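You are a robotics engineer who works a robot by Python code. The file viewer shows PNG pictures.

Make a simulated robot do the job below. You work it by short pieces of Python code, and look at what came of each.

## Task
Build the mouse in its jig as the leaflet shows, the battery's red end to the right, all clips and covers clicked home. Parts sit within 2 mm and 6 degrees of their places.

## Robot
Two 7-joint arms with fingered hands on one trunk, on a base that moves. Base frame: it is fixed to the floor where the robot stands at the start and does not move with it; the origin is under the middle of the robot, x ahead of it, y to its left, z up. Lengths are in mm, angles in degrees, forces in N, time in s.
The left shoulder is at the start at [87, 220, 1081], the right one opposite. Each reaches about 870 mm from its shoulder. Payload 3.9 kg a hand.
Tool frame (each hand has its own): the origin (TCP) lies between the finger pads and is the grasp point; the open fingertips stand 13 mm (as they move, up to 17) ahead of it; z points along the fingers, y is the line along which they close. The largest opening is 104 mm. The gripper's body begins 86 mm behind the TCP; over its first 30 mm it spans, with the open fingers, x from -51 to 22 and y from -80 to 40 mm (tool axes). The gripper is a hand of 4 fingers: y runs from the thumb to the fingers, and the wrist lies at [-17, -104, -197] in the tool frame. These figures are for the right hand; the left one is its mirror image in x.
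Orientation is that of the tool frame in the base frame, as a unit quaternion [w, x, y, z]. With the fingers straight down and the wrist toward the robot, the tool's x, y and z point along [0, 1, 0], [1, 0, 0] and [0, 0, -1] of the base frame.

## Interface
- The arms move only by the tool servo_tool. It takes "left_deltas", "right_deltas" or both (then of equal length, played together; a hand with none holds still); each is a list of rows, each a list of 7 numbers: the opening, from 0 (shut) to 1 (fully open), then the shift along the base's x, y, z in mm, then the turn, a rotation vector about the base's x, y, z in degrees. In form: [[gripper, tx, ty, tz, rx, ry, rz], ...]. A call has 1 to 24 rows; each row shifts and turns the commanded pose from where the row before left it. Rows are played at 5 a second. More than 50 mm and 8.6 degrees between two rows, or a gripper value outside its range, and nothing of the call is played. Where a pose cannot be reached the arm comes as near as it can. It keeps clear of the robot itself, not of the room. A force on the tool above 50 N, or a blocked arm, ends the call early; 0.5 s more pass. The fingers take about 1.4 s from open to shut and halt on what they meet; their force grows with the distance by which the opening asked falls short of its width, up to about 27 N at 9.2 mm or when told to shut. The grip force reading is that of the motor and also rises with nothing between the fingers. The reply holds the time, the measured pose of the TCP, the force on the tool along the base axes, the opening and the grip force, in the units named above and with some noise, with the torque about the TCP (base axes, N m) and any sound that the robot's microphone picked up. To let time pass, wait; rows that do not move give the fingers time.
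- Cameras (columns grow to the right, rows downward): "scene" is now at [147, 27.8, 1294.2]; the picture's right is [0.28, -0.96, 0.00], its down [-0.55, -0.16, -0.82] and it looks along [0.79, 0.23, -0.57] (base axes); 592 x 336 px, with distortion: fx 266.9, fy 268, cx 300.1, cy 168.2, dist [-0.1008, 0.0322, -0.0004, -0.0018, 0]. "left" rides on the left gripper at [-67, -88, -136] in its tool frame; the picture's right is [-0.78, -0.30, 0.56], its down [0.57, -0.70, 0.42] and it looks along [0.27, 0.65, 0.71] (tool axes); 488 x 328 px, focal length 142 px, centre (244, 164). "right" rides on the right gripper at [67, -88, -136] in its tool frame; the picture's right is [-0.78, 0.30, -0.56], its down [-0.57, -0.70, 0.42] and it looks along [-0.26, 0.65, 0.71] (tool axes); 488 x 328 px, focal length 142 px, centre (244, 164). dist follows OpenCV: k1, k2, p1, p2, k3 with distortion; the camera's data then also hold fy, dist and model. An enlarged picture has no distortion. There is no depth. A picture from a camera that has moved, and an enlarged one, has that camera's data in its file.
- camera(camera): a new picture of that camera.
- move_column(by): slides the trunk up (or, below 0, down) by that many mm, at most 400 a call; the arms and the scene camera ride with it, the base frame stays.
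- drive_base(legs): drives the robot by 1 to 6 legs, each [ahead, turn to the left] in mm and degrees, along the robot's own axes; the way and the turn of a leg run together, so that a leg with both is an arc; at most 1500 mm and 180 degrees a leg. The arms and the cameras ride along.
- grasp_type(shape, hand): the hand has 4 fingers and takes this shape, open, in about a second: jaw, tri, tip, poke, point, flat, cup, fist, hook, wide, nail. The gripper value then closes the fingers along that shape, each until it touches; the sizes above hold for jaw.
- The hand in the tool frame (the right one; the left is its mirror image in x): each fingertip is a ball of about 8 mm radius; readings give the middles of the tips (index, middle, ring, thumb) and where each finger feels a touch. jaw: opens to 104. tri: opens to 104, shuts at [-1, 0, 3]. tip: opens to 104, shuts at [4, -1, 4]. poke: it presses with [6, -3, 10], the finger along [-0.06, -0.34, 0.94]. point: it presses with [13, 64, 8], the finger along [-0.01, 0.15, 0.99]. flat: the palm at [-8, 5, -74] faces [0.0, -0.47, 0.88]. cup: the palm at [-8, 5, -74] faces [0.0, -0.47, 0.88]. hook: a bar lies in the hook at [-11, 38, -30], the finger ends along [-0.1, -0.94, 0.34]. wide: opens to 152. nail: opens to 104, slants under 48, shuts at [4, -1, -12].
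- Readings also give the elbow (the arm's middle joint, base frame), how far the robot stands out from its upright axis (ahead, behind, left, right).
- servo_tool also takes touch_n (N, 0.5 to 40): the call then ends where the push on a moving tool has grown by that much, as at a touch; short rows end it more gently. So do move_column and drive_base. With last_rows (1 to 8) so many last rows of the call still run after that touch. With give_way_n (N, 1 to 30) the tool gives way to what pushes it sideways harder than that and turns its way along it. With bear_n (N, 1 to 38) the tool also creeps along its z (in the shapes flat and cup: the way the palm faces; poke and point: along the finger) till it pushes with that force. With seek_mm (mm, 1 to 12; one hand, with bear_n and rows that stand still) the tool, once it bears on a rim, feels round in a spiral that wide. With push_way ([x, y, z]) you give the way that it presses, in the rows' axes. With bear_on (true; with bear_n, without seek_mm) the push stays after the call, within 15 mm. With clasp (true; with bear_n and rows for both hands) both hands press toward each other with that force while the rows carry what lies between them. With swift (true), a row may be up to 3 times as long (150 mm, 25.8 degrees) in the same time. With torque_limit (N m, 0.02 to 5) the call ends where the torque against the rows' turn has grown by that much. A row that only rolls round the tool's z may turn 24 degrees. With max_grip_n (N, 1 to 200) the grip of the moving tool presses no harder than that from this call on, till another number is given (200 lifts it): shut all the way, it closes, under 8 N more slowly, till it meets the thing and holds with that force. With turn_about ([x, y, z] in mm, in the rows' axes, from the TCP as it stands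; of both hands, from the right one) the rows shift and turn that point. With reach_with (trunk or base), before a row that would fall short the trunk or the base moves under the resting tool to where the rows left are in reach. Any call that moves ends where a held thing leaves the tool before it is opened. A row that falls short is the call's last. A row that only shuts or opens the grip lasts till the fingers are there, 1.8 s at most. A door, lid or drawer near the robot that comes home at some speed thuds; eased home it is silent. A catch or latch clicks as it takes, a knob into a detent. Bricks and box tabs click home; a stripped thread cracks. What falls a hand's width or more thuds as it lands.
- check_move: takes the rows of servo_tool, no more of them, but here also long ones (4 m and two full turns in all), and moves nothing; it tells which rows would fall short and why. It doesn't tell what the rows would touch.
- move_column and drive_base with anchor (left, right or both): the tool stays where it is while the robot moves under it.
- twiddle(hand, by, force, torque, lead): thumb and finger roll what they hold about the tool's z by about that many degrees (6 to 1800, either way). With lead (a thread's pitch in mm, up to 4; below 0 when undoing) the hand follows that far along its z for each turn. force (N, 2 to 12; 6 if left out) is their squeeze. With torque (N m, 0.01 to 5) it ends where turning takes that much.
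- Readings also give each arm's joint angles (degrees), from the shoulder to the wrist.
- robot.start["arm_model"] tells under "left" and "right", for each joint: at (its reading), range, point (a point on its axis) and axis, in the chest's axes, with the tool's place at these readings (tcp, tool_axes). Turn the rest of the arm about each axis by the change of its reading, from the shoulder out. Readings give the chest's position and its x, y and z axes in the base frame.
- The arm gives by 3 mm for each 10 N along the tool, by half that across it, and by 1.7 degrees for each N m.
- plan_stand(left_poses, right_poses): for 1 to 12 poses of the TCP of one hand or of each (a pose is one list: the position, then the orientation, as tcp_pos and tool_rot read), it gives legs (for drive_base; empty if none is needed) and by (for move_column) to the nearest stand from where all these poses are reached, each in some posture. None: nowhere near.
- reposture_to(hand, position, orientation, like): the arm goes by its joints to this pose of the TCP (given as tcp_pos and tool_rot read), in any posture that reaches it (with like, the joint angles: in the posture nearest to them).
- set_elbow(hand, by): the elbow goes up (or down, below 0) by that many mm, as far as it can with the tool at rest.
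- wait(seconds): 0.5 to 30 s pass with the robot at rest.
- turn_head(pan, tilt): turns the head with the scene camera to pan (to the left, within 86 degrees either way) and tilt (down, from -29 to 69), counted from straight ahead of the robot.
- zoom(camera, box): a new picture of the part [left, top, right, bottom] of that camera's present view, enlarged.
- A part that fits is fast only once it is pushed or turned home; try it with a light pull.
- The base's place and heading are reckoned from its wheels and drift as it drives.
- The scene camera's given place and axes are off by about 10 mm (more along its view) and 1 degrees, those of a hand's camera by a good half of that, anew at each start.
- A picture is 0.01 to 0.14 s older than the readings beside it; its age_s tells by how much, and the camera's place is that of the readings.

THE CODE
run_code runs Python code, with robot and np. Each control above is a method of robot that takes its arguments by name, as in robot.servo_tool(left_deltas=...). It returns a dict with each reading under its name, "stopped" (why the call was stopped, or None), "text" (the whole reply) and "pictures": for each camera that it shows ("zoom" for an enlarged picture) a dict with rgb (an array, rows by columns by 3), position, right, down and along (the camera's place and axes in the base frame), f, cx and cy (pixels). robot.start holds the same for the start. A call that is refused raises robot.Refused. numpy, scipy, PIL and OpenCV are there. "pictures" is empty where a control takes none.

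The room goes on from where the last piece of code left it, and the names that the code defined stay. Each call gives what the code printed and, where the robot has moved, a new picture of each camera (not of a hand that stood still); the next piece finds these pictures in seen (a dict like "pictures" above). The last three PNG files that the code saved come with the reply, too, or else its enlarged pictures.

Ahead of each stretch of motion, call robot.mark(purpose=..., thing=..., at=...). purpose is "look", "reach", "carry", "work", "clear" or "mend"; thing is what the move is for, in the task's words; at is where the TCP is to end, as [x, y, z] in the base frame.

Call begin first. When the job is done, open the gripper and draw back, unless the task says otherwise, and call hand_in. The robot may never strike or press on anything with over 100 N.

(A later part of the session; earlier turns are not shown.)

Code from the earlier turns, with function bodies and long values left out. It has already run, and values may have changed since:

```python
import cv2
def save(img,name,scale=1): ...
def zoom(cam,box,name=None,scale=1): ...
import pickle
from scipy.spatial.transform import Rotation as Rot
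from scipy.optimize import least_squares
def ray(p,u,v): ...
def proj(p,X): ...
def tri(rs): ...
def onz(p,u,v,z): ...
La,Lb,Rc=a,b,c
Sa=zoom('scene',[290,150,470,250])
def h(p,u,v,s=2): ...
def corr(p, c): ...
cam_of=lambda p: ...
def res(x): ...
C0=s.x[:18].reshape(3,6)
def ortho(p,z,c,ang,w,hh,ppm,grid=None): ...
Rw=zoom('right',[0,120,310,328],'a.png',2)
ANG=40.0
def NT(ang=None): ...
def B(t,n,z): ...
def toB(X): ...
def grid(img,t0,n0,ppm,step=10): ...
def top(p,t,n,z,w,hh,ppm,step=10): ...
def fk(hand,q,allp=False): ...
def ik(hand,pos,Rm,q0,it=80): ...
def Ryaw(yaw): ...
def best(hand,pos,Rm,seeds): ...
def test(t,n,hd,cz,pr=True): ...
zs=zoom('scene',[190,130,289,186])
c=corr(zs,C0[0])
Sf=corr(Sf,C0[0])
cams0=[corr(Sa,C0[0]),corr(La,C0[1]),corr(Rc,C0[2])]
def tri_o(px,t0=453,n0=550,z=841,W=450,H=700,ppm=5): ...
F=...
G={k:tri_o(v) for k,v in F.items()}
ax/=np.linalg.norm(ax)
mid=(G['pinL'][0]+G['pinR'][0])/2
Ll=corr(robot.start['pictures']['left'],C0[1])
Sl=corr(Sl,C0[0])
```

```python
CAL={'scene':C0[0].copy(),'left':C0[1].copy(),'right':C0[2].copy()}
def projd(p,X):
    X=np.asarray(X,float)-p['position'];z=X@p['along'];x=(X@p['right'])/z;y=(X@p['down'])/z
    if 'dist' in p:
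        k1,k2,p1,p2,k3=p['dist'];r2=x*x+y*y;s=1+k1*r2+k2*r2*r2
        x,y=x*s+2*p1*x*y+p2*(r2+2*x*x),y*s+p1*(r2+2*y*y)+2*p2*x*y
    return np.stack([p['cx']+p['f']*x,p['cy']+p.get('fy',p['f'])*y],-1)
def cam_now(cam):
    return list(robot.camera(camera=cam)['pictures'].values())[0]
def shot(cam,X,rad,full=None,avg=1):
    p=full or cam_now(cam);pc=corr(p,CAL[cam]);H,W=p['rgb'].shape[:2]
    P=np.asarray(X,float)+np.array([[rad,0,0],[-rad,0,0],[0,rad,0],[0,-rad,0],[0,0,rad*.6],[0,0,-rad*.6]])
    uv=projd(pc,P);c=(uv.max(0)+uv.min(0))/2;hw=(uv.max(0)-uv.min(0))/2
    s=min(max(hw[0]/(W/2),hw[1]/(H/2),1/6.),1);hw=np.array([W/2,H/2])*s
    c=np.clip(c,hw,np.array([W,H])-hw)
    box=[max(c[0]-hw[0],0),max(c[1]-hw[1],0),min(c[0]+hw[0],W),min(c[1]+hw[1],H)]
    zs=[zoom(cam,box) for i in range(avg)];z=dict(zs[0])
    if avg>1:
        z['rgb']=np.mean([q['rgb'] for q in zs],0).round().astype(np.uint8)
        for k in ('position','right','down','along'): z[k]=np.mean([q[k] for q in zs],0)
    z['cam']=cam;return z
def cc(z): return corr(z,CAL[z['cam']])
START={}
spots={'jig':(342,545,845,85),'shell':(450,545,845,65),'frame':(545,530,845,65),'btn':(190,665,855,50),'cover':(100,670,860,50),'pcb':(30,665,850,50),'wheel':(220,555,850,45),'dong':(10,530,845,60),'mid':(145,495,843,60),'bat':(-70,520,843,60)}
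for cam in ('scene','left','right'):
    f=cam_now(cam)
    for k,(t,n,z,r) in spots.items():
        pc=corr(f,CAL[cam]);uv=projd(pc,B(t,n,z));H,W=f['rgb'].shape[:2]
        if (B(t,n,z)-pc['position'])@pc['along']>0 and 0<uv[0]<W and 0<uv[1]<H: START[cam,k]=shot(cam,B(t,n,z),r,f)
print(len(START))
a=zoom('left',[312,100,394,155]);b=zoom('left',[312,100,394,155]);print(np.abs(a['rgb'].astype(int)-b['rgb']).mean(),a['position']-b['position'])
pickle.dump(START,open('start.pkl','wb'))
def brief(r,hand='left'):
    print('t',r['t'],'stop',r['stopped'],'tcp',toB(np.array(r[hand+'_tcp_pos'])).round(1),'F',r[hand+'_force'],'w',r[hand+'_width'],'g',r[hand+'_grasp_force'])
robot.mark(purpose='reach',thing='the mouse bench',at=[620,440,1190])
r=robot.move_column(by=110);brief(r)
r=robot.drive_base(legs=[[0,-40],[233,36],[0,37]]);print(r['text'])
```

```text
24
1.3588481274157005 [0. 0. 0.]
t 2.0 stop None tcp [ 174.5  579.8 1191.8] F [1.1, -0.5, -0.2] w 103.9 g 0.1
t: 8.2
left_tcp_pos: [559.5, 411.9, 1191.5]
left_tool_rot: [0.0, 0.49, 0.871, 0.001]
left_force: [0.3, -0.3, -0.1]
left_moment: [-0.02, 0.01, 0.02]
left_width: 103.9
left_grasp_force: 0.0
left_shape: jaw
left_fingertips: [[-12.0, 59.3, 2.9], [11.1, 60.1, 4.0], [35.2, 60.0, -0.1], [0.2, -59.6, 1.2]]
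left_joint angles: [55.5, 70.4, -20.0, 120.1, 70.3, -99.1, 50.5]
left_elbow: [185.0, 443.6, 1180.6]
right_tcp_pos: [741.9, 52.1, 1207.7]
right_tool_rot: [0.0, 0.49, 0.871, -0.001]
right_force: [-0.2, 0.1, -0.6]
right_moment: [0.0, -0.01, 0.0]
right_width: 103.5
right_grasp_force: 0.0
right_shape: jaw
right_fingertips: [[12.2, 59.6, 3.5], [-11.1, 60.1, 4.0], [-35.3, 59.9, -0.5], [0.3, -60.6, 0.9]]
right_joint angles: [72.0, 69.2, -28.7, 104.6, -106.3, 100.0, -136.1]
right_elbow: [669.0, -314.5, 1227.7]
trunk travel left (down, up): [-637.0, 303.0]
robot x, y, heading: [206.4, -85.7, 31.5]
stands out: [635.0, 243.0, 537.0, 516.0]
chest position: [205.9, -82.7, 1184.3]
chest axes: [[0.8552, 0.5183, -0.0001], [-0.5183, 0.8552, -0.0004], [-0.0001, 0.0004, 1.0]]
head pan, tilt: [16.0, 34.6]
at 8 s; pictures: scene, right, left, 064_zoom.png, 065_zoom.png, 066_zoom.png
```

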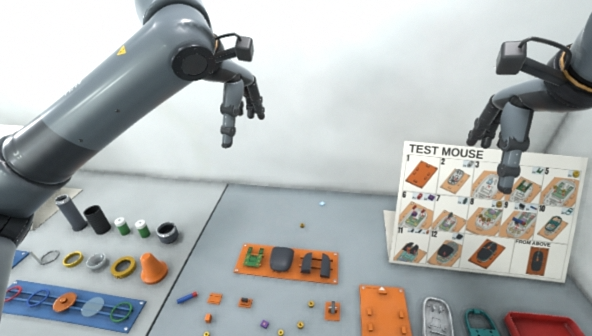

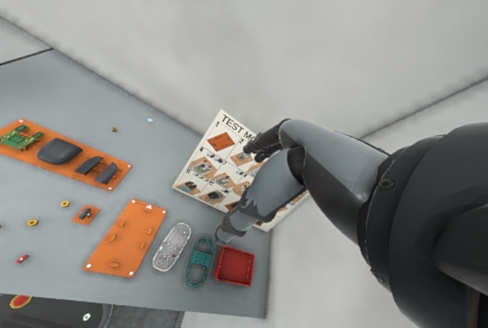

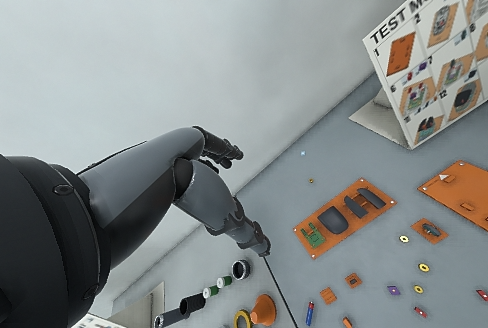

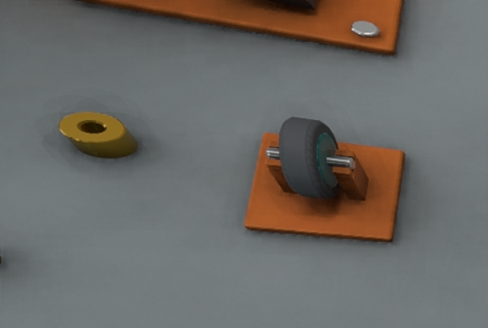

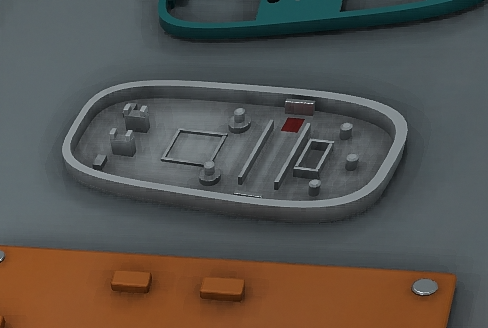

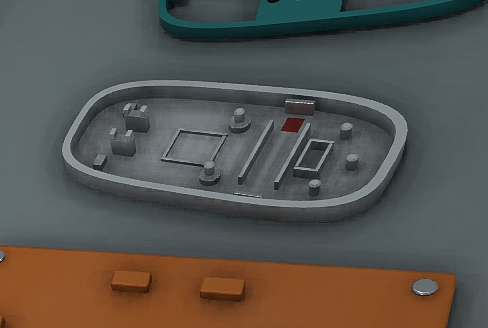

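```python
robot.mark(purpose='look',thing='the jig and the parts',at=[559.5,411.9,1191.5])
r=robot.turn_head(pan=0,tilt=57);print(r['text'][-300:])
f=cam_now('scene');print(toB(f['position']))
V={}
for cam in ('scene','left','right'):
    f=cam_now(cam)
    for k,(t,n,z,rr) in spots.items():
        pc=corr(f,CAL[cam]);uv=projd(pc,B(t,n,z));H,W=f['rgb'].shape[:2]
        if (B(t,n,z)-pc['position'])@pc['along']>0 and 0<uv[0]<W and 0<uv[1]<H: V[cam,k]=shot(cam,B(t,n,z),rr,f)
print(list(V))
save(np.hstack([top(cc(V[c,'jig']),342,545,847,130,200,3.5) for c in ('scene','left','right')]),'c.png')
```

```text
-314.5, 1227.7]
trunk travel left (down, up): [-637.0, 303.0]
robot x, y, heading: [206.4, -85.7, 31.5]
stands out: [635.0, 243.0, 537.0, 516.0]
chest position: [206.3, -83.0, 1184.3]
chest axes: [[0.8552, 0.5183, -0.0002], [-0.5183, 0.8552, 0.0], [0.0002, 0.0001, 1.0]]
head pan, tilt: [-0.1, 57.1]
[ 214.9056434   232.31199804 1370.4       ]
[('scene', 'jig'), ('scene', 'shell'), ('scene', 'frame'), ('scene', 'btn'), ('scene', 'cover'), ('scene', 'pcb'), ('scene', 'wheel'), ('scene', 'dong'), ('scene', 'mid'), ('scene', 'bat'), ('left', 'btn'), ('left', 'cover'), ('left', 'pcb'), ('left', 'wheel'), ('left', 'dong'), ('left', 'mid'), ('left', 'bat'), ('right', 'jig'), ('right', 'shell'), ('right', 'frame'), ('right', 'btn'), ('right', 'cover'), ('right', 'pcb'), ('right', 'wheel'), ('right', 'mid')]
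Traceback (most recent call last):
  File "code19", line 12, in <module>
    save(np.hstack([top(cc(V[c,'jig']),342,545,847,130,200,3.5) for c in ('scene','left','right')]),'c.png')
                           ~^^^^^^^^^
KeyError: ('left', 'jig')
at 9 s; pictures: scene, 097_zoom.png, 098_zoom.png, 099_zoom.png
```

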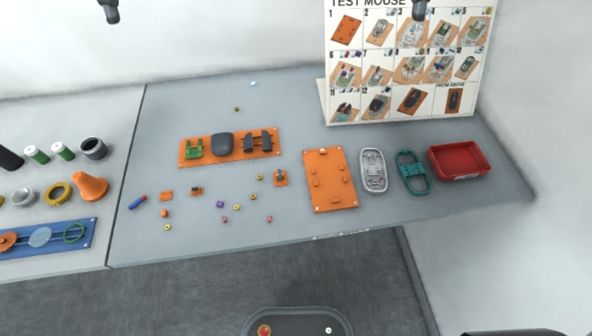

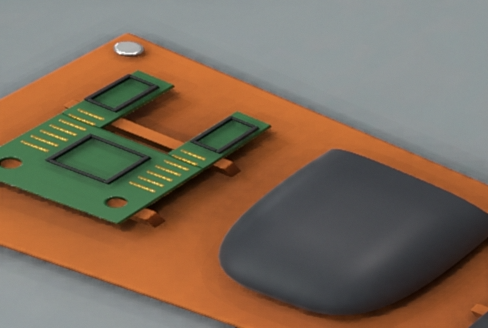

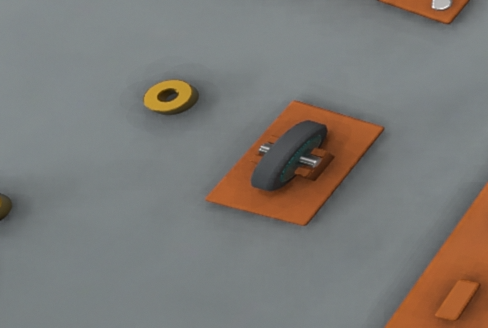

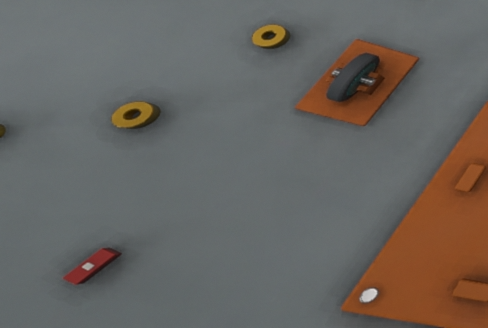

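```python
import scipy.ndimage as ndi, os, glob
def blob(p,c,size=30,ppm=8,kind='chroma'):
    o=ortho(p,c[2],B(*c),ANG,size,size,ppm).astype(float)
    uv=proj(p,np.array([B(c[0]+a*size*.4,c[1]+b*size*.4,c[2]) for a in(-1,1) for b in(-1,1)]));H,W=p['rgb'].shape[:2]
    if uv.min()<0 or uv[:,0].max()>W or uv[:,1].max()>H: return None,o.astype(np.uint8)
    g=ndi.gaussian_filter(o,(1,1,0));ch=g/(g.sum(2,keepdims=True)+15)
    if kind=='bolt':
        d=-(ch[...,0]-ch[...,2]);m=d>-0.2
        lab,n=ndi.label(m)
        ok=[i for i in range(1,n+1) if 15<(lab==i).sum()/ppm**2<70]
    else:
        bg=np.median(np.r_[ch[2],ch[-3],ch[:,2],ch[:,-3]],0);d=np.linalg.norm(ch-bg,axis=2)
        m=d>0.4*np.percentile(d,95);m=ndi.binary_fill_holes(m);lab,n=ndi.label(m)
        ok=[i for i in range(1,n+1) if 25<(lab==i).sum()/ppm**2<450]
    im=np.ascontiguousarray(o.astype(np.uint8))
    if not ok: return None,im
    cs=[np.array(ndi.center_of_mass(lab==i)) for i in ok];j=int(np.argmin([np.linalg.norm(x-size*ppm/2) for x in cs]))
    pts_=np.argwhere(lab==ok[j])[:,::-1].astype(np.int32);hull=cv2.convexHull(pts_);M=cv2.moments(hull)
    u,v=M['m10']/M['m00'],M['m01']/M['m00'];cv2.polylines(im,[hull],True,(0,255,0),1);cv2.drawMarker(im,(int(round(u)),int(round(v))),(0,0,255),cv2.MARKER_CROSS,8)
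    X=B(c[0]+(u-size*ppm/2)/ppm,c[1]-(v-size*ppm/2)/ppm,c[2])
    return proj(p,X),im
FE={'jFL':(299.5,618.5,846,'bolt'),'jFR':(384,619,846,'bolt'),'jNL':(299.5,468.5,846,'bolt'),'jNR':(384,469,846,'bolt'),
'tFL':(-2,705,842.5,'bolt'),'tFR':(234,706,842.5,'bolt'),'tNL':(-2,628,842.5,'bolt'),'tNR':(234,629,842.5,'bolt'),
'sw1':(104,474,842,'c'),'sw2':(198.5,461,842,'c'),'sens':(94,511,842,'c'),'y1':(130.5,498,843,'c'),'y2':(-16,473,843,'c'),'w1':(185,566,843.5,'c'),'w2':(167.5,519,843.5,'c'),'w3':(137.5,793,843.5,'c'),'lens':(188.5,894,840.5,'c')}
def observe(cam,names,size=30,full=None):
    f=full or cam_now(cam);out=[];ims=[];pc=corr(f,CAL[cam]);H,W=f['rgb'].shape[:2]
    for k in names:
        c=FE[k];X=B(*c[:3]);uv=projd(pc,X)
        if (X-pc['position'])@pc['along']<=20 or not(3<uv[0]<W-3 and 3<uv[1]<H-3): continue
        z=shot(cam,X,size*.6,f);uv,im=blob(cc(z),c[:3],size,8,c[3])
        cv2.putText(im,cam[0]+' '+k,(3,14),0,.5,(255,255,255),1);ims.append(im)
        if uv is not None:
            zz={a:b for a,b in z.items() if a!='rgb'};out.append(dict(cam=cam,k=k,p=zz,uv=uv))
    return out,ims
def sheet(ims,n=8,name='a.png',sc=.75):
    ims=list(ims);
    while len(ims)%n: ims.append(np.zeros_like(ims[0]))
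    save(np.vstack([np.hstack(ims[i:i+n]) for i in range(0,len(ims),n)]),name,sc)
OB=[];I=[]
for cam in ('scene','left','right'):
    o,ims=observe(cam,FE,36);OB+=o;I+=ims
sheet(I,9,sc=.6)
```

```text
at 9 s; pictures: a.png
```

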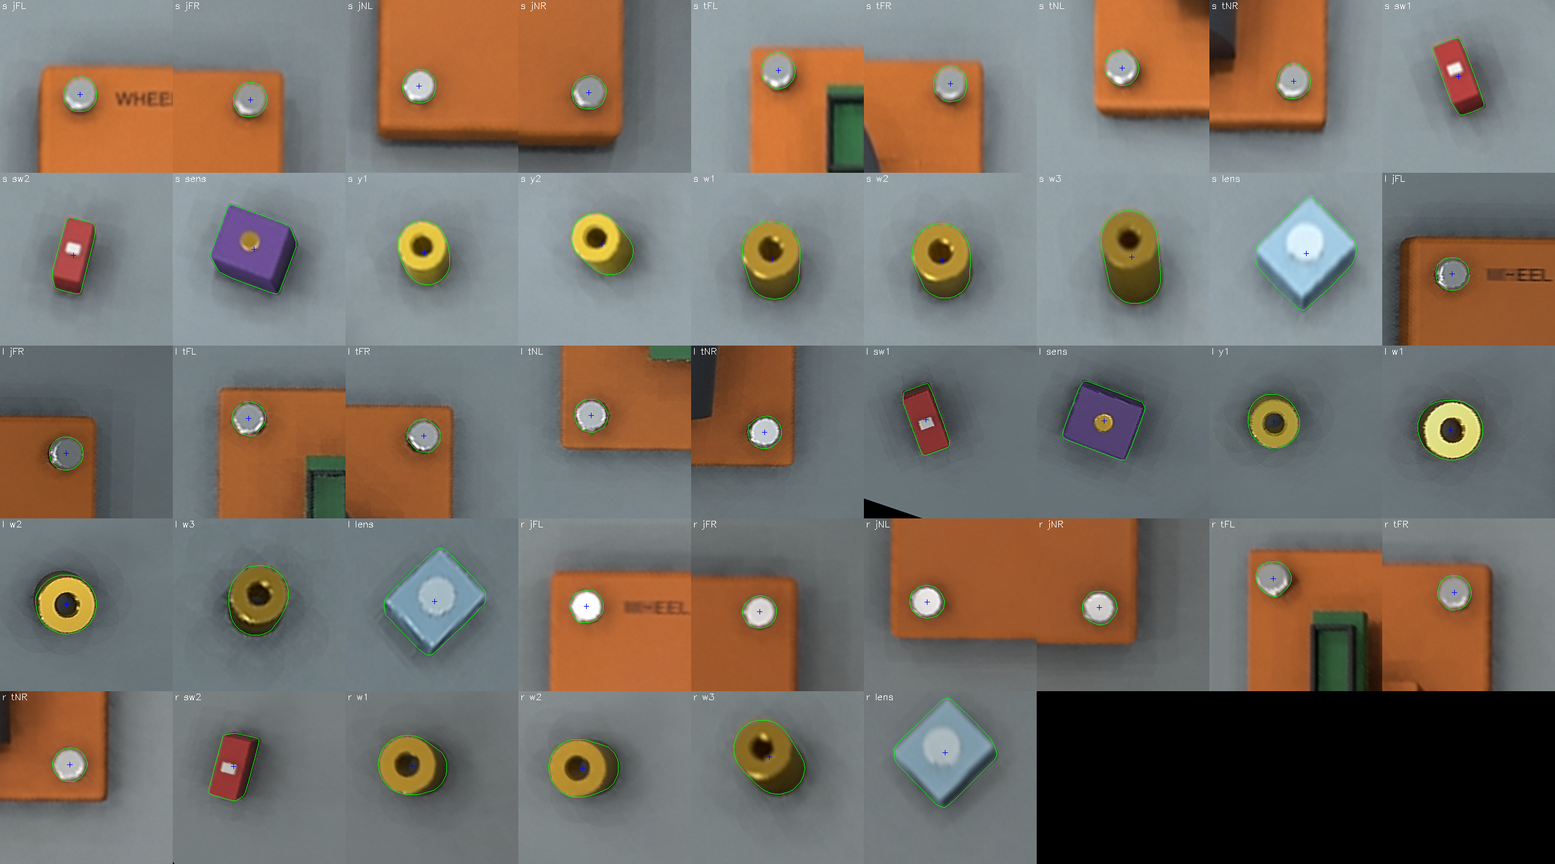

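```python
for o in OB: o['view']=o['cam']+'1';o['stand']=1
FE0=dict(FE);I=[]
for cam in ('scene','left','right'):
    for k,c in FE0.items():
        cand=[]
        for (cm,nm),z in START.items():
            if cm!=cam: continue
            uv=proj(cc(z),B(*c[:3]));H,W=z['rgb'].shape[:2]
            if 25<uv[0]<W-25 and 25<uv[1]<H-25: cand.append((z['f'],nm))
        if not cand: continue
        z=START[cam,max(cand)[1]];uv,im=blob(cc(z),c[:3],22,8,c[3])
        if uv is not None: OB.append(dict(cam=cam,k=k,p={a:b for a,b in z.items() if a!='rgb'},uv=uv,view=cam+'0',stand=0));I.append(im)
SIG={'scene':[.8,.8,.8,8,8,12],'left':[.5,.5,.5,4,4,7],'right':[.5,.5,.5,4,4,7]}
EXTRA=[]
def bundle(OB,pr=True,vs=(.06,.4)):
    ks=sorted({o['k'] for o in OB});views=sorted({o['view'] for o in OB});cams=['scene','left','right']
    def unpack(x):
        return x[:18].reshape(3,6),x[18:21],x[21:21+3*len(ks)].reshape(-1,3),x[21+3*len(ks):].reshape(-1,6)
    grp={}
    for o in OB: grp.setdefault(o['view'],[]).append(o)
    GD={}
    for v,os_ in grp.items():
        p=os_[0]['p'];R=np.stack([p['right'],p['down'],p['along']],1);U,_,Vt=np.linalg.svd(R)
        GD[v]=(U@Vt,np.array(p['position']),np.array([ks.index(o['k']) for o in os_]),np.array([[(o['uv'][0]-o['p']['cx'])/o['p']['f'],(o['uv'][1]-o['p']['cy'])/o['p']['f']] for o in os_]),cams.index(os_[0]['cam']),os_[0]['stand'])
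    def rs(x,det=False):
        C,od,P,Vw=unpack(x);r=[];D={}
        for j,v in enumerate(views):
            R,pos,idx,xy,ci,st=GD[v];c=C[ci]+Vw[j];X=P[idx]
            if st==0: X=Rot.from_euler('z',od[2],degrees=True).apply(X-[600,200,0])+[600+od[0],200+od[1],0]
            Y=(X-pos-R@c[3:])@(R@Rot.from_rotvec(np.radians(c[:3])).as_matrix())
            e=(Y[:,:2]/Y[:,2:]-xy)*Y[:,2:];r.append((e/.2).ravel());D[v]=e
        if det: return D
        r.append((C/np.array([SIG[c] for c in cams])).ravel());r.append(od/[20,20,2]);r.append((Vw/([vs[0]]*3+[vs[1]]*3)).ravel())
        for g in (['jFL','jFR','jNL','jNR'],['tFL','tFR','tNL','tNR'],['sw1','sw2'],['y1','y2'],['w1','w2','w3']):
            z=np.array([P[ks.index(k),2] for k in g if k in ks]);r.append((z-z.mean())/.1)
        for fn in EXTRA: r.append(np.atleast_1d(fn(dict(zip(ks,P)),C)))
        return np.concatenate(r)
    x0=np.r_[np.concatenate([CAL[c] for c in cams]),0,0,0,np.concatenate([B(*FE[k][:3]) for k in ks]),np.zeros(6*len(views))]
    s=least_squares(rs,x0,loss='soft_l1',f_scale=2);C,od,P,Vw=unpack(s.x)
    sd=np.sqrt(np.diag(np.linalg.pinv(s.jac.T@s.jac)))
    if pr:
        print('cost',s.cost,'n',len(s.fun)-len(x0),'odo',od.round(2));print(C.round(2));print('sd',sd[:18].reshape(3,6).round(2))
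        for j,(v,e) in enumerate(rs(s.x,True).items()): print(v,len(e),'rms %.2f max %.2f'%(np.sqrt((e**2).mean()),np.abs(e).max()),Vw[j].round(2))
        for i,k in enumerate(ks): print(k,toB(P[i]).round(1),end='; ')
    return dict(zip(cams,C)),dict(zip(ks,P)),dict(zip(views,Vw))
np.set_printoptions(suppress=True,linewidth=160)
Cn,Pn,Vn=bundle(OB)
sheet(I,10,sc=.6)
```

```text
cost 24.034119014845864 n 102 odo [-0.83 -0.71  0.67]
[[-0.17  0.38  0.52  7.87 -3.14  9.87]
 [-0.27 -0.13 -0.18  1.18  3.96  2.45]
 [-0.77 -0.34 -0.35  0.72  7.4  -1.89]]
sd [[0.08 0.16 0.15 2.74 2.19 2.29]
 [0.16 0.15 0.16 2.05 2.58 2.83]
 [0.15 0.14 0.16 3.04 2.   2.24]]
left0 10 rms 0.15 max 0.40 [-0.03  0.04  0.04  0.46  0.12 -0.19]
left1 13 rms 0.11 max 0.34 [ 0.02 -0.04 -0.04 -0.45 -0.09  0.19]
right0 4 rms 0.06 max 0.12 [ 0.05 -0.03  0.04 -0.14 -0.41 -0.07]
right1 12 rms 0.07 max 0.16 [-0.06  0.03 -0.05  0.15  0.49  0.06]
scene0 13 rms 0.07 max 0.15 [-0.01  0.01  0.02  0.08 -0.03  0.15]
scene1 17 rms 0.06 max 0.13 [ 0.01 -0.   -0.01 -0.07  0.02 -0.13]
jFL [299.  611.3 845.4]; jFR [383.1 610.6 845.4]; jNL [298.  463.2 845.4]; jNR [382.  462.5 845.4]; lens [191.3 890.1 838.3]; sens [ 93.  508.5 839.8]; sw1 [102.  471.6 839.7]; sw2 [196.6 457.1 839.8]; tFL [ -1.1 702.6 841.7]; tFR [234.8 700.8 841.7]; tNL [ -1.7 626.6 841.7]; tNR [234.2 624.6 841.7]; w1 [184.4 562.  840.8]; w2 [166.4 514.5 840.9]; w3 [139.7 789.5 840.8]; y1 [129.1 495.3 840. ]; y2 [-17.4 472.  840. ];
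at 9 s; pictures: a.png
```

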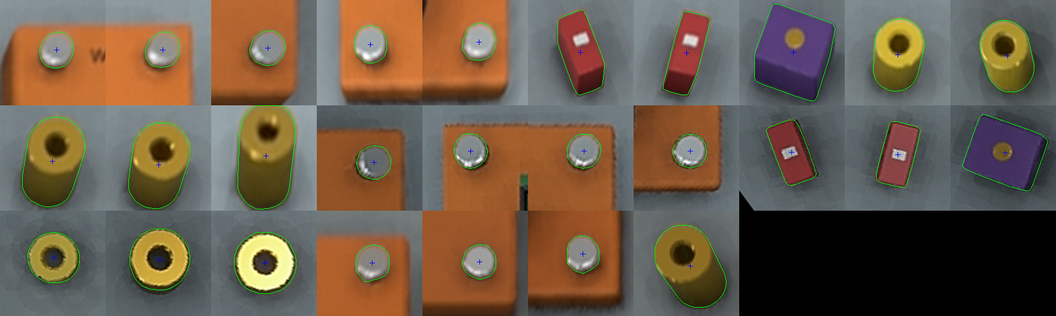

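```python
CAL.update(Cn);ANG=39.56
def setFE(Pn):
    for k,X in Pn.items():
        if k in FE: FE[k]=tuple(toB(X))+(FE[k][3],)
setFE(Pn)
def q2R(q): return Rot.from_quat([q[1],q[2],q[3],q[0]]).as_matrix()
def RY(yaw,tilt=None):
    R=Ryaw(ANG+yaw)
    if tilt is not None: R=Rot.from_rotvec(np.radians(B(*tilt))).as_matrix()@R
    return R
ST={}
def upd(r):
    ST['r']=r
    for h_ in('left','right'):
        ST[h_]=(np.array(r[h_+'_tcp_pos'],float),q2R(r[h_+'_tool_rot']))
    return r
def yaw_of(R):
    y=toB(R[:,1]);return np.degrees(np.arctan2(-y[0],y[1]))
def show(r=None,hand='left'):
    r=r or ST['r'];R=q2R(r[hand+'_tool_rot']);z=toB(R[:,2])
    extra=[l for l in r['text'].split('\n') if not l.startswith(('t:','left_','right_','trunk','robot x','stands','chest','head'))]
    print('t%.1f'%r['t'],'tcp',toB(np.array(r[hand+'_tcp_pos'])).round(2),'yaw %.2f'%yaw_of(R),'tilt',np.degrees(z[:2]).round(2),'F',toB(np.array(r[hand+'_force'])).round(1),'w',r[hand+'_width'],'g',r[hand+'_grasp_force'],'cz',r['chest position'][2],'stop:',r['stopped'],extra)
GR={'left':1.0,'right':1.0}
def rows_for(way,hand='left',v=40,w=8,n=None,ease=True,start=None):
    # way: list of (pos, R, opening); smooth path through the points
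    p0,R0=start or ST[hand];P=[p0]+[np.array(x[0],float) for x in way];Rs=[R0]+[x[1] for x in way];Gs=[GR[hand]]+[x[2] for x in way]
    Gs=[g for g in Gs]
    for i in range(1,len(Gs)):
        if Gs[i] is None: Gs[i]=Gs[i-1]
    seg=[max(np.linalg.norm(P[i+1]-P[i])/v,np.degrees(Rot.from_matrix(Rs[i+1]@Rs[i].T).magnitude())/w,1e-3) for i in range(len(way))]
    s=np.r_[0,np.cumsum(seg)];rv=np.array([Rot.from_matrix(R@R0.T).as_rotvec() for R in Rs])
    from scipy.interpolate import PchipInterpolator as PI
    Y=np.c_[toB(np.array(P)),rv,Gs];fI=PI(s,Y)
    N=n or max(1,int(np.ceil(s[-1]*(1.15 if ease else 1))))
    while True:
        wt=np.ones(N)
        if ease and N>=4: wt[0]=wt[-1]=.45
        if ease and N>=8: wt[0]=wt[-1]=.3;wt[1]=wt[-2]=.7
        u=np.r_[0,np.cumsum(wt)]/wt.sum()*s[-1];Z=fI(u);rows=[]
        for i in range(N):
            d=B(*(Z[i+1,:3]-Z[i,:3]));dr=np.degrees((Rot.from_rotvec(Z[i+1,3:6])*Rot.from_rotvec(Z[i,3:6]).inv()).as_rotvec())
            rows.append([float(np.clip(Z[i+1,6],0,1))]+[float(a) for a in d]+[float(a) for a in dr])
        a=np.array(rows)
        if np.linalg.norm(a[:,1:4],axis=1).max()<49.5 and np.linalg.norm(a[:,4:],axis=1).max()<8.5: return rows
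        N+=1
def servo(rows,hand='left',pr=True,**kw):
    for i in range(0,len(rows),24):
        r=upd(robot.servo_tool(**{hand+'_deltas':rows[i:i+24]},**kw));GR[hand]=rows[i:i+24][-1][0]
        if pr: show(r,hand)
        if r['stopped']: break
    return r
def go(way,hand='left',v=40,w=8,n=None,hold=0,**kw):
    rows=rows_for(way,hand,v,w,n);rows+=[[rows[-1][0],0,0,0,0,0,0]]*hold
    return servo(rows,hand,**kw)
def chk(way,hand='left',**kw):
    rows=rows_for(way,hand,**kw);print(len(rows),robot.check_move(**{hand+'_deltas':rows[:24]})['text'])
def mark(p,thing,at): robot.mark(purpose=p,thing=thing,at=[float(round(a,1)) for a in at])
tgt=B(400,540,935)
mark('reach','the bottom shell',B(446,535,850))
r=upd(robot.grasp_type(shape='nail',hand='left'));show();print(r['left_fingertips'])
way=[(B(230,590,1010),RY(-55),.9),(tgt,RY(-98),.8)]
chk(way)
```

```text
t10.3 tcp [  39.08  693.57 1191.5 ] yaw -8.28 tilt [-0.04  0.11] F [ 0.7  0.3 -0.5] w 98.0 g 0.1 cz 1184.3 stop: None []
[[-12.2, 58.2, 2.5], [11.3, -2.9, -40.7], [29.9, -7.9, -48.4], [0.2, -59.6, 1.2]]
15 every row is in reach
left fingertips at the last pose, as now bent (base frame): [[691.0, -20.0, 933.0], [679.0, 44.0, 977.0], [693.0, 57.0, 985.0], [639.0, 87.0, 935.0]]
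at 10 s; pictures: scene, left
```

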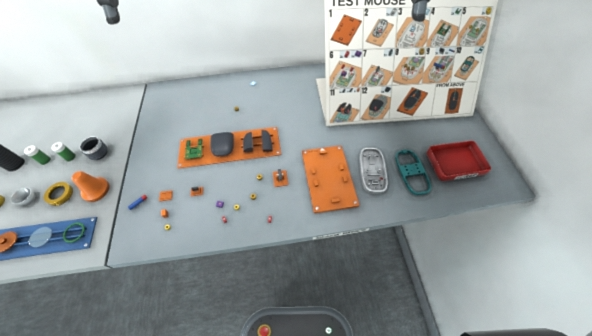

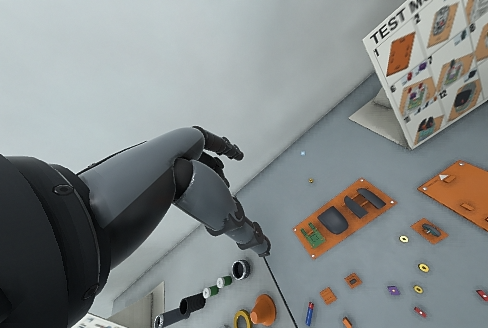

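```python
r=go(way);print(r['left_fingertips'],r['left_joint angles'])
def addobs(cam,tag,names=None,size=30,name='a.png'):
    o,ims=observe(cam,names or list(FE),size)
    for x in o: x['view']=tag;x['stand']=1
    if ims and name: sheet(ims,min(9,len(ims)),name,sc=.6)
    return o
o2=addobs('left','left2')
```

```text
t13.8 tcp [399.16 539.56 935.3 ] yaw -97.87 tilt [-0.35 -0.22] F [ 0.5  0.3 -0.3] w 83.4 g 0.1 cz 1182.9 stop: None ["left joints allow a turn about the tool's z of: [100.0, -160.0]"]
[[-10.7, 46.2, 5.6], [11.2, -3.6, -47.9], [30.3, -7.0, -55.2], [0.4, -47.1, 4.3]] [57.9, 26.8, -57.7, 107.4, 70.9, -67.8, -7.8]
at 14 s; pictures: scene, left, a.png
```

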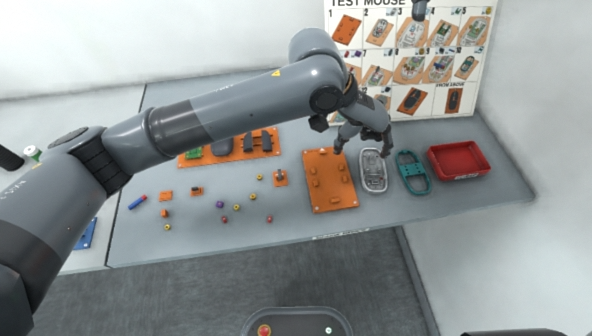

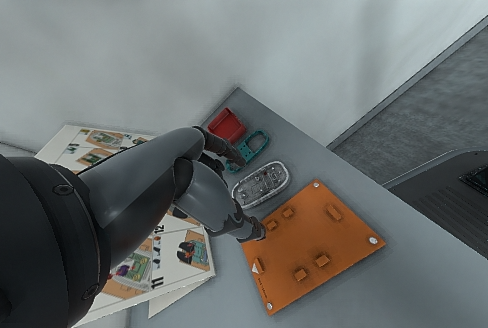

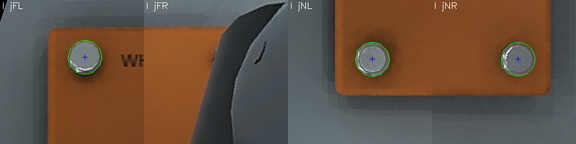

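```python
OB+=o2
o3=addobs('scene','scene2',['jFL','jNL','jNR','sw1','sw2','y1','y2','w2','sens','lens'],name=None);OB+=o3
Cn,Pn,Vn=bundle(OB);CAL.update(Cn);setFE(Pn)
def views(c,rad,cams=('scene','left'),avg=1):
    return {cam:shot(cam,B(*c),rad,avg=avg) for cam in cams}
def tops(Z,c,w,hh,ppm,step=10,name='a.png'):
    im=np.hstack([top(cc(z),c[0],c[1],c[2],w,hh,ppm,step) for z in Z.values()])
    if name: save(im,name)
    return im
Z=views((443,543,840),62,('scene','left','right'));tops(Z,(443,543,847.8),84,136,6);
```

```text
cost 67.24216986765384 n 128 odo [-2.31 -1.38  0.69]
[[-0.08  0.33  0.46 10.74 -2.96  9.91]
 [-0.32 -0.14 -0.21  3.01  2.02  1.48]
 [-0.76 -0.38 -0.39  2.75  7.97 -1.21]]
sd [[0.08 0.15 0.15 1.06 1.61 1.68]
 [0.15 0.14 0.15 1.39 1.05 1.86]
 [0.14 0.14 0.15 1.39 1.43 1.81]]
left0 10 rms 0.14 max 0.38 [-0.02  0.03  0.02  0.39  0.06 -0.26]
left1 13 rms 0.11 max 0.40 [ 0.02 -0.03 -0.03 -0.4  -0.06  0.29]
left2 3 rms 0.03 max 0.04 [-0.    0.    0.    0.03  0.02 -0.02]
right0 4 rms 0.06 max 0.10 [ 0.07 -0.03  0.04 -0.1  -0.46 -0.09]
right1 12 rms 0.08 max 0.16 [-0.08  0.03 -0.05  0.12  0.55  0.09]
scene0 13 rms 0.09 max 0.22 [-0.04  0.02  0.03  0.05 -0.05  0.09]
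scene1 17 rms 0.10 max 0.38 [-0.04  0.02  0.01 -0.3  -0.53  0.23]
scene2 10 rms 0.73 max 3.20 [ 0.1  -0.04 -0.03  0.26  0.62 -0.32]
jFL [296.5 613.3 847. ]; jFR [380.4 613.3 847. ]; jNL [296.7 465.5 847. ]; jNR [380.5 465.5 847. ]; lens [186.8 890.6 839.4]; sens [ 91.9 509.  841.3]; sw1 [101.2 472.2 841.2]; sw2 [195.6 458.5 841.3]; tFL [ -3.7 701.8 843.1]; tFR [231.8 702.  843.2]; tNL [ -3.6 625.9 843.2]; tNR [231.8 626.  843.2]; w1 [182.6 563.1 842.4]; w2 [165.1 515.6 842.4]; w3 [136.1 789.7 842.4]; y1 [128.  496.  841.5]; y2 [-18.  471.5 841.5];
at 14 s; pictures: a.png
```

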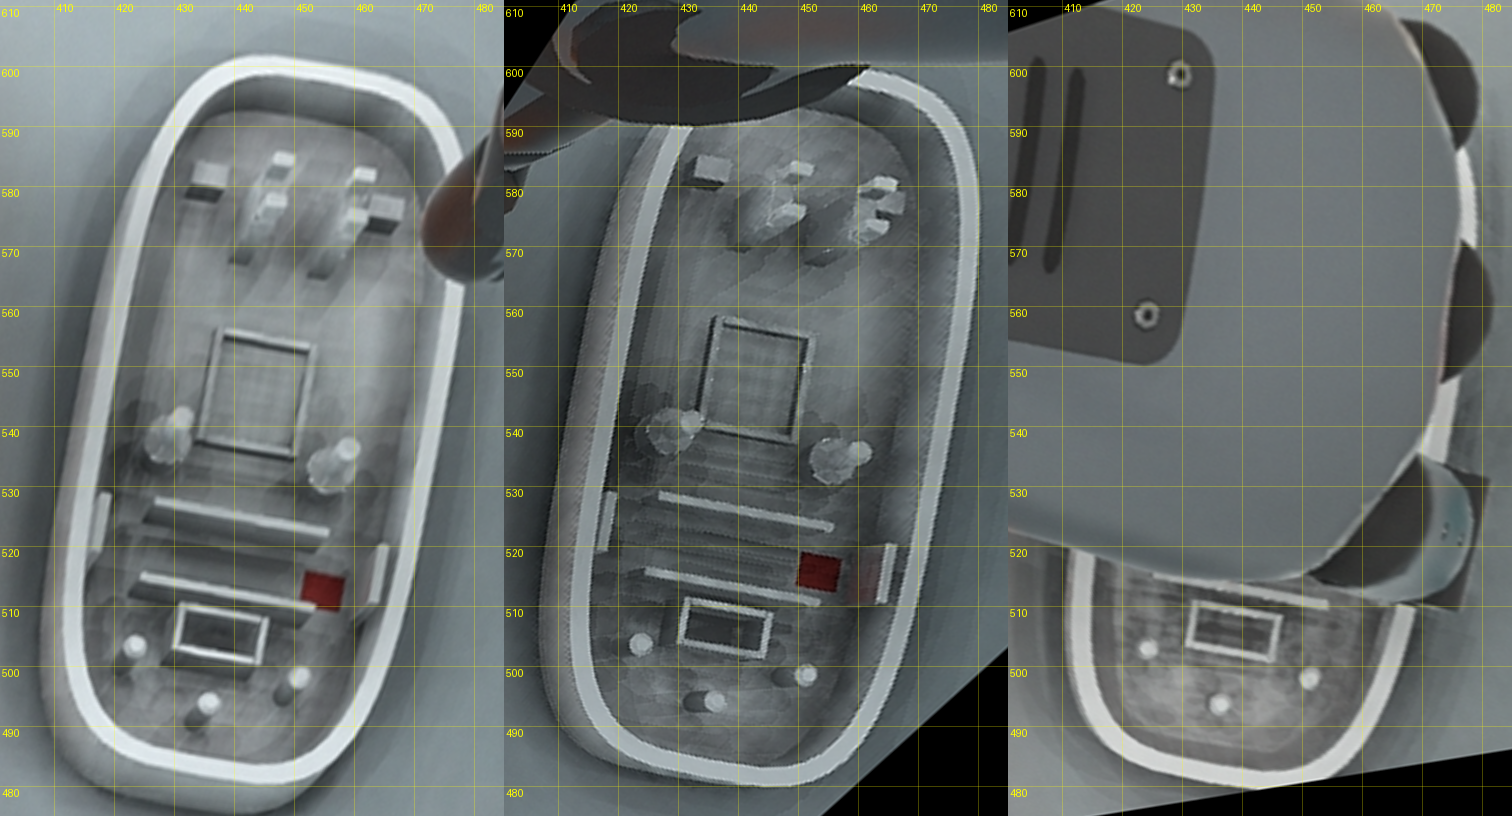

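```python
def clean(thr=.7):
    global OB
    keep=[]
    for o in OB:
        if o['stand']==1 and o['view'] in Vn:
            q=corr(o['p'],CAL[o['cam']]+Vn[o['view']]);X=Pn[o['k']];e=np.linalg.norm(proj(q,X)-o['uv'])/q['f']*((X-q['position'])@q['along'])
            if e>thr: print('drop',o['view'],o['k'],round(e,2));continue
        keep.append(o)
    OB=keep
clean();Cn,Pn,Vn=bundle(OB);CAL.update(Cn);setFE(Pn)
def pick(Z,c,w,hh,ppm,px):
    # px: pixel picks in the side-by-side top views (None where not seen) -> bench point
    W=int(w*ppm);rs=[]
    for i,(z,q) in enumerate(zip(Z.values(),px)):
        if q is None: continue
        X=B(c[0]+(q[0]-i*W-w*ppm/2)/ppm,c[1]-(q[1]-hh*ppm/2)/ppm,c[2]);o=cc(z)['position'];d=X-o;rs.append((o,d/np.linalg.norm(d)))
    X,e=tri(rs);return toB(X).round(2),round(max(e),2)
Z=views((443,543,840),62);im=tops(Z,(443,541,848.5),84,136,6,0)
g=im[:,:504].astype(float).mean(2);m=ndi.gaussian_filter(g,1)>195;lab,n=ndi.label(m);big=np.argmax(np.bincount(lab.ravel())[1:])+1
P=np.argwhere(lab==big)[:,::-1].astype(np.float32);rect=cv2.minAreaRect(P);print();print(443+(rect[0][0]-252)/6,541-(rect[0][1]-408)/6,np.array(rect[1])/6,rect[2])
cv2.polylines(im,[cv2.boxPoints(rect).astype(np.int32)],True,(0,255,0),1);save(im,'a.png')
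```

```text
drop scene2 lens 3.23
cost 25.315303640805887 n 126 odo [-2.33 -1.34  0.67]
[[-0.16  0.37  0.51 10.32 -4.44  9.28]
 [-0.27 -0.16 -0.18  2.64  1.78  0.68]
 [-0.75 -0.33 -0.35  3.07  7.91 -2.25]]
sd [[0.08 0.15 0.15 1.05 1.54 1.64]
 [0.15 0.14 0.15 1.37 1.03 1.81]
 [0.14 0.14 0.15 1.37 1.41 1.75]]
left0 10 rms 0.14 max 0.39 [-0.02  0.03  0.04  0.36  0.11 -0.2 ]
left1 13 rms 0.11 max 0.37 [ 0.02 -0.03 -0.04 -0.41 -0.09  0.19]
left2 3 rms 0.02 max 0.04 [-0.    0.   -0.    0.06  0.    0.01]
right0 4 rms 0.06 max 0.13 [ 0.05 -0.04  0.05 -0.12 -0.45 -0.09]
right1 12 rms 0.07 max 0.17 [-0.07  0.03 -0.06  0.15  0.54  0.08]
scene0 13 rms 0.08 max 0.18 [-0.02  0.01  0.02  0.12  0.02  0.13]
scene1 17 rms 0.06 max 0.13 [ 0.01 -0.   -0.01 -0.09  0.03 -0.07]
scene2 9 rms 0.05 max 0.10 [ 0.01 -0.01 -0.01 -0.01 -0.06 -0.04]
jFL [296.6 613.2 847.8]; jFR [380.4 613.2 847.8]; jNL [296.6 465.5 847.8]; jNR [380.4 465.4 847.8]; lens [186.9 890.6 840.8]; sens [ 91.8 509.1 842.3]; sw1 [101.2 472.3 842.2]; sw2 [195.6 458.6 842.2]; tFL [ -3.6 702.  844.1]; tFR [231.8 702.  844.1]; tNL [ -3.6 626.1 844.2]; tNR [231.8 626.  844.1]; w1 [182.6 563.1 843.3]; w2 [165.  515.7 843.4]; w3 [136.2 789.8 843.3]; y1 [128.  496.2 842.4]; y2 [-18.1 471.8 842.4]; 
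437.41416931152344 497.5275166829427 [55.45625305 31.36347453] 10.018290519714355
at 14 s; pictures: a.png
```

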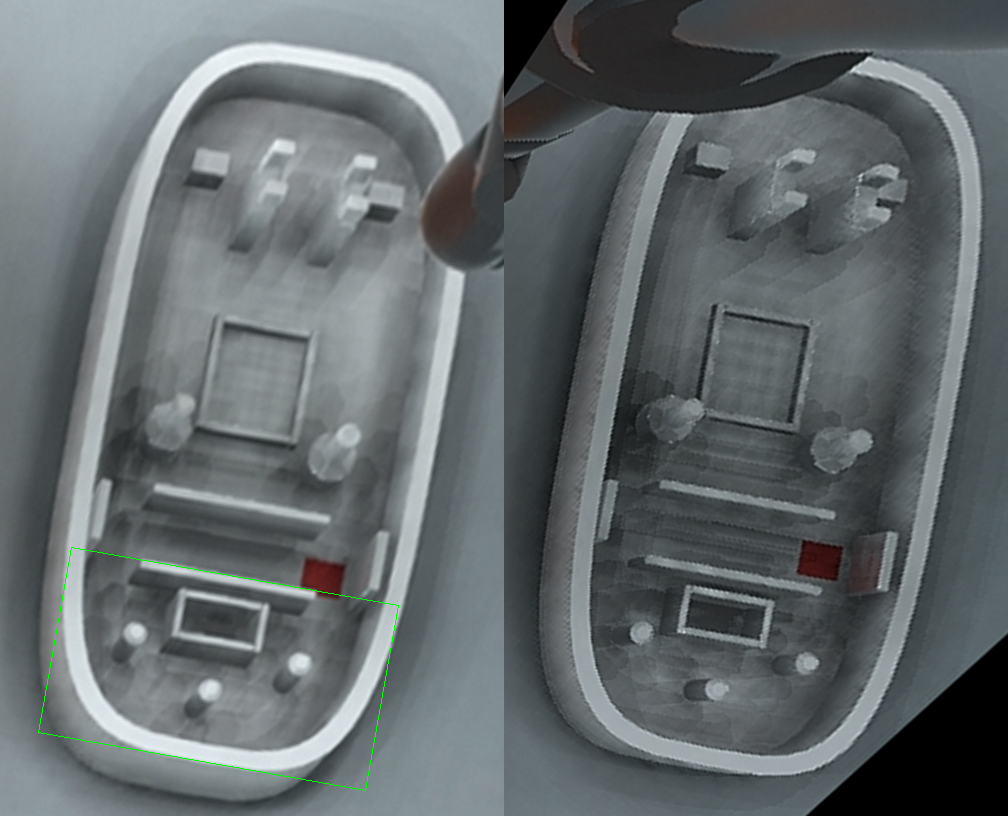

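```python
c=(443,541,848.5)
S={k:pick(Z,c,84,136,6,v) for k,v in {'wL':[(134,633),(641,632)],'wM':[(209,690),(716,689)],'wR':[(299,664),(806,662)],'pL':[(183,403),(692,408)],'pR':[(347,436),(860,439)],'red':[(323,577),(819,559)]}.items()};print(S)
def fit2(model,obs):
    A=np.array(model,float);Bq=np.array(obs,float)[:,:2];a=A-A.mean(0);b=Bq-Bq.mean(0)
    th=np.arctan2((a[:,0]*b[:,1]-a[:,1]*b[:,0]).sum(),(a*b).sum());R=np.array([[np.cos(th),-np.sin(th)],[np.sin(th),np.cos(th)]])
    o=Bq.mean(0)-R@A.mean(0);return o,np.degrees(th),np.round(Bq-(A@R.T+o),2)
o,th,e=fit2([(-14,-40),(0,-47),(14,-40),(-14,-3),(14,-3)],[S[k][0] for k in('wL','wM','wR','pL','pR')]);print(o,th,e)
SH=(o,th)
TIPS=[]
def tips(r=None,hand='left'):
    r=r or ST['r'];T=np.array(r[hand+'_fingertips']);p,R=np.array(r[hand+'_tcp_pos']),q2R(r[hand+'_tool_rot'])
    W=toB(p+T@R.T);d=W[0]-W[3];TIPS.append((r[hand+'_width'],T[0],T[3]))
    print('tool idx',T[0],'thb',T[3],'| idx',W[0].round(1),'thb',W[3].round(1),'mid',((W[0]+W[3])/2).round(2),'pinch yaw %.1f'%np.degrees(np.arctan2(-d[0],d[1])))
    return W
def tcp_for(P,R,off): return B(*P)-R@np.array(off,float)
R=RY(-90+th+7)
r=go([(tcp_for((o[0],o[1],839.3+8+18),R,(-4.7,0,6)),R,.69)],v=25,hold=1);tips()
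Z=views((o[0],o[1],855),62);save(Z['scene']['rgb'],'a.png',2);save(Z['left']['rgb'],'b.png',2)
```

```text
{'wL': (array([423.52, 503.58, 848.61]), 0.23), 'wM': (array([436.01, 494.08, 848.62]), 0.23), 'wR': (array([451.14, 498.56, 848.38]), 0.25), 'pL': (array([430.43, 540.19, 851.49]), 0.13), 'pR': (array([457.83, 534.95, 851.45]), 0.37), 'red': (array([458.15, 516.69, 841.43]), 0.18)}
[444.66256651 540.42117014] -10.56375812507697 [[-0.05 -0.09]
 [-0.04 -0.14]
 [ 0.05  0.03]
 [ 0.08  0.15]
 [-0.05  0.04]]
t15.2 tcp [445.1  545.71 869.8 ] yaw -93.81 tilt [0.3  0.13] F [ 0.4 -0.1  0.5] w 72.4 g 0.1 cz 1182.9 stop: None ["left joints allow a turn about the tool's z of: [80.0, -110.0]"]
tool idx [-11.1  42.1   5.2] thb [ -0.4 -44.    3.1] | idx [486.4 531.8 864.8] thb [401.2 548.2 866.5] mid [443.79 540.05 865.63] pinch yaw -100.9
at 15 s; pictures: scene, left, a.png, b.png
```

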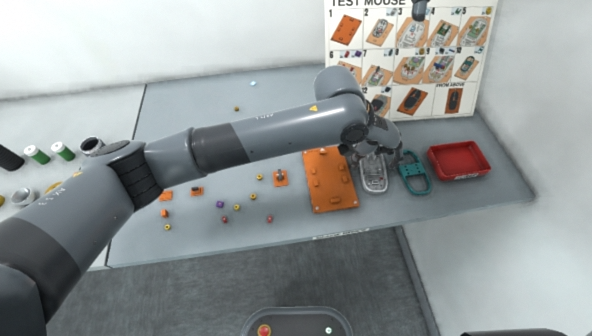

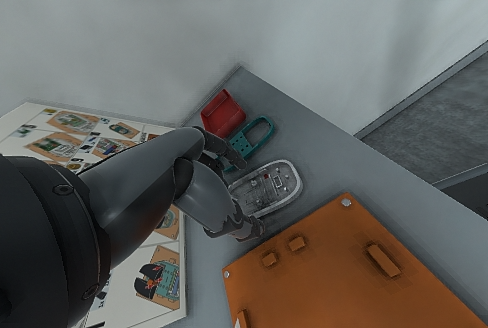

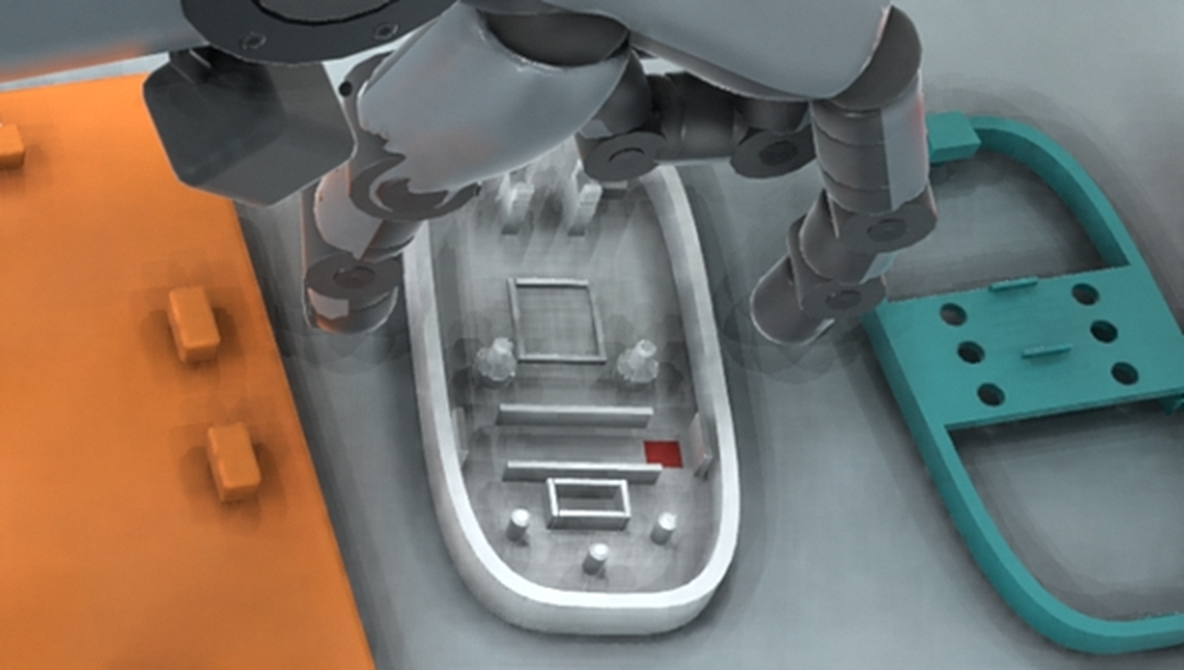

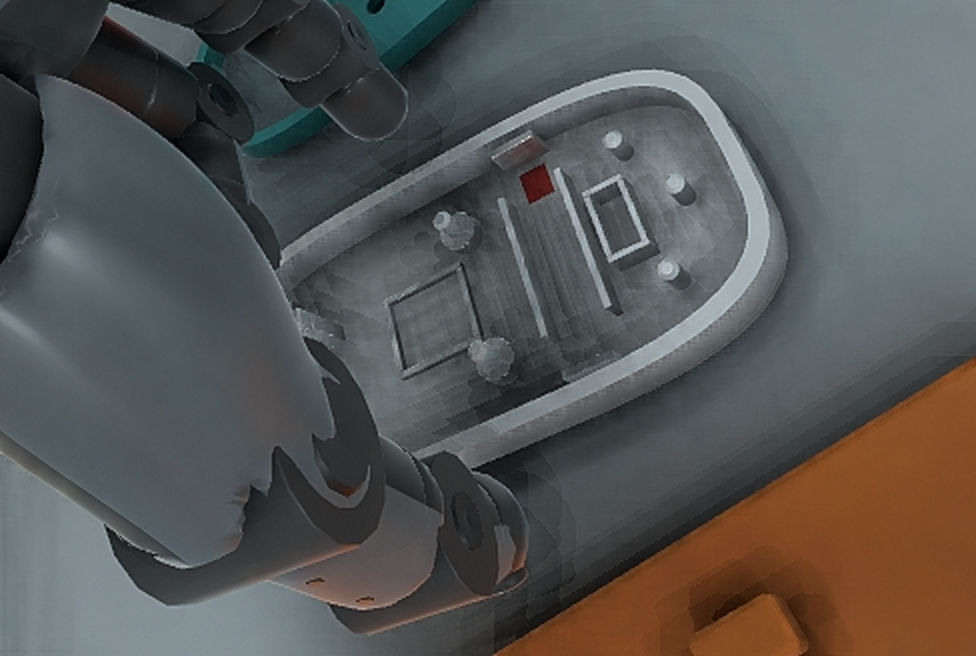

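```python
def sph(p,X,r):
    d=X-p['position'];D=np.linalg.norm(d);d/=D;a=np.cross(d,[0,0,1.]);a/=np.linalg.norm(a);b=np.cross(d,a)
    th=np.linspace(0,2*np.pi,60)[:,None];return X-d*r*r/D+r*np.sqrt(1-r*r/D/D)*(a*np.cos(th)+b*np.sin(th))
def persp(z,X,half,size=600,curves=(),gain=1.0):
    # virtual camera looking straight at X (up = world up); half: mm at X
    p=cc(z);d=X-p['position'];D=np.linalg.norm(d);d=d/D;rt=np.cross(d,[0,0,1.]);rt/=np.linalg.norm(rt);dn=np.cross(d,rt)
    q=dict(position=p['position'],along=d,right=rt,down=dn,f=size/2/half*D,cx=size/2,cy=size/2)
    U,Vv=np.meshgrid(np.arange(size),np.arange(size));W=p['position']+100*(d+rt*((U-size/2)/q['f'])[...,None]+dn*((Vv-size/2)/q['f'])[...,None])
    uv=proj(p,W).astype(np.float32);im=cv2.remap(p['rgb'],uv[...,0],uv[...,1],cv2.INTER_CUBIC)
    if gain!=1: im=(255*(im/255.)**(1/gain)).astype(np.uint8)
    im=np.ascontiguousarray(im)
    for cv_ in curves:
        col=(0,255,0)
        if isinstance(cv_,tuple): cv_,col=cv_
        pts_=(proj(q,cv_)*16).round().astype(np.int32);cv2.polylines(im,[pts_],False,col,1,cv2.LINE_AA,4)
    q['rgb']=im;return q
def tipsW(hand='left'):
    r=ST['r'];return ST[hand][0]+np.array(r[hand+'_fingertips'])@ST[hand][1].T
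W=tipsW();ims=[]
for cam in('scene','left'):
    for i in (0,3):
        z=shot(cam,W[i],18);ims.append(persp(z,W[i],16,380,[sph(cc(z),W[i],8)],1.5)['rgb'])
save(np.hstack(ims),'b.png')
o4=addobs('left','left3',['jFL','jFR','jNL','jNR'])
```

```text
at 15 s; pictures: b.png, a.png
```

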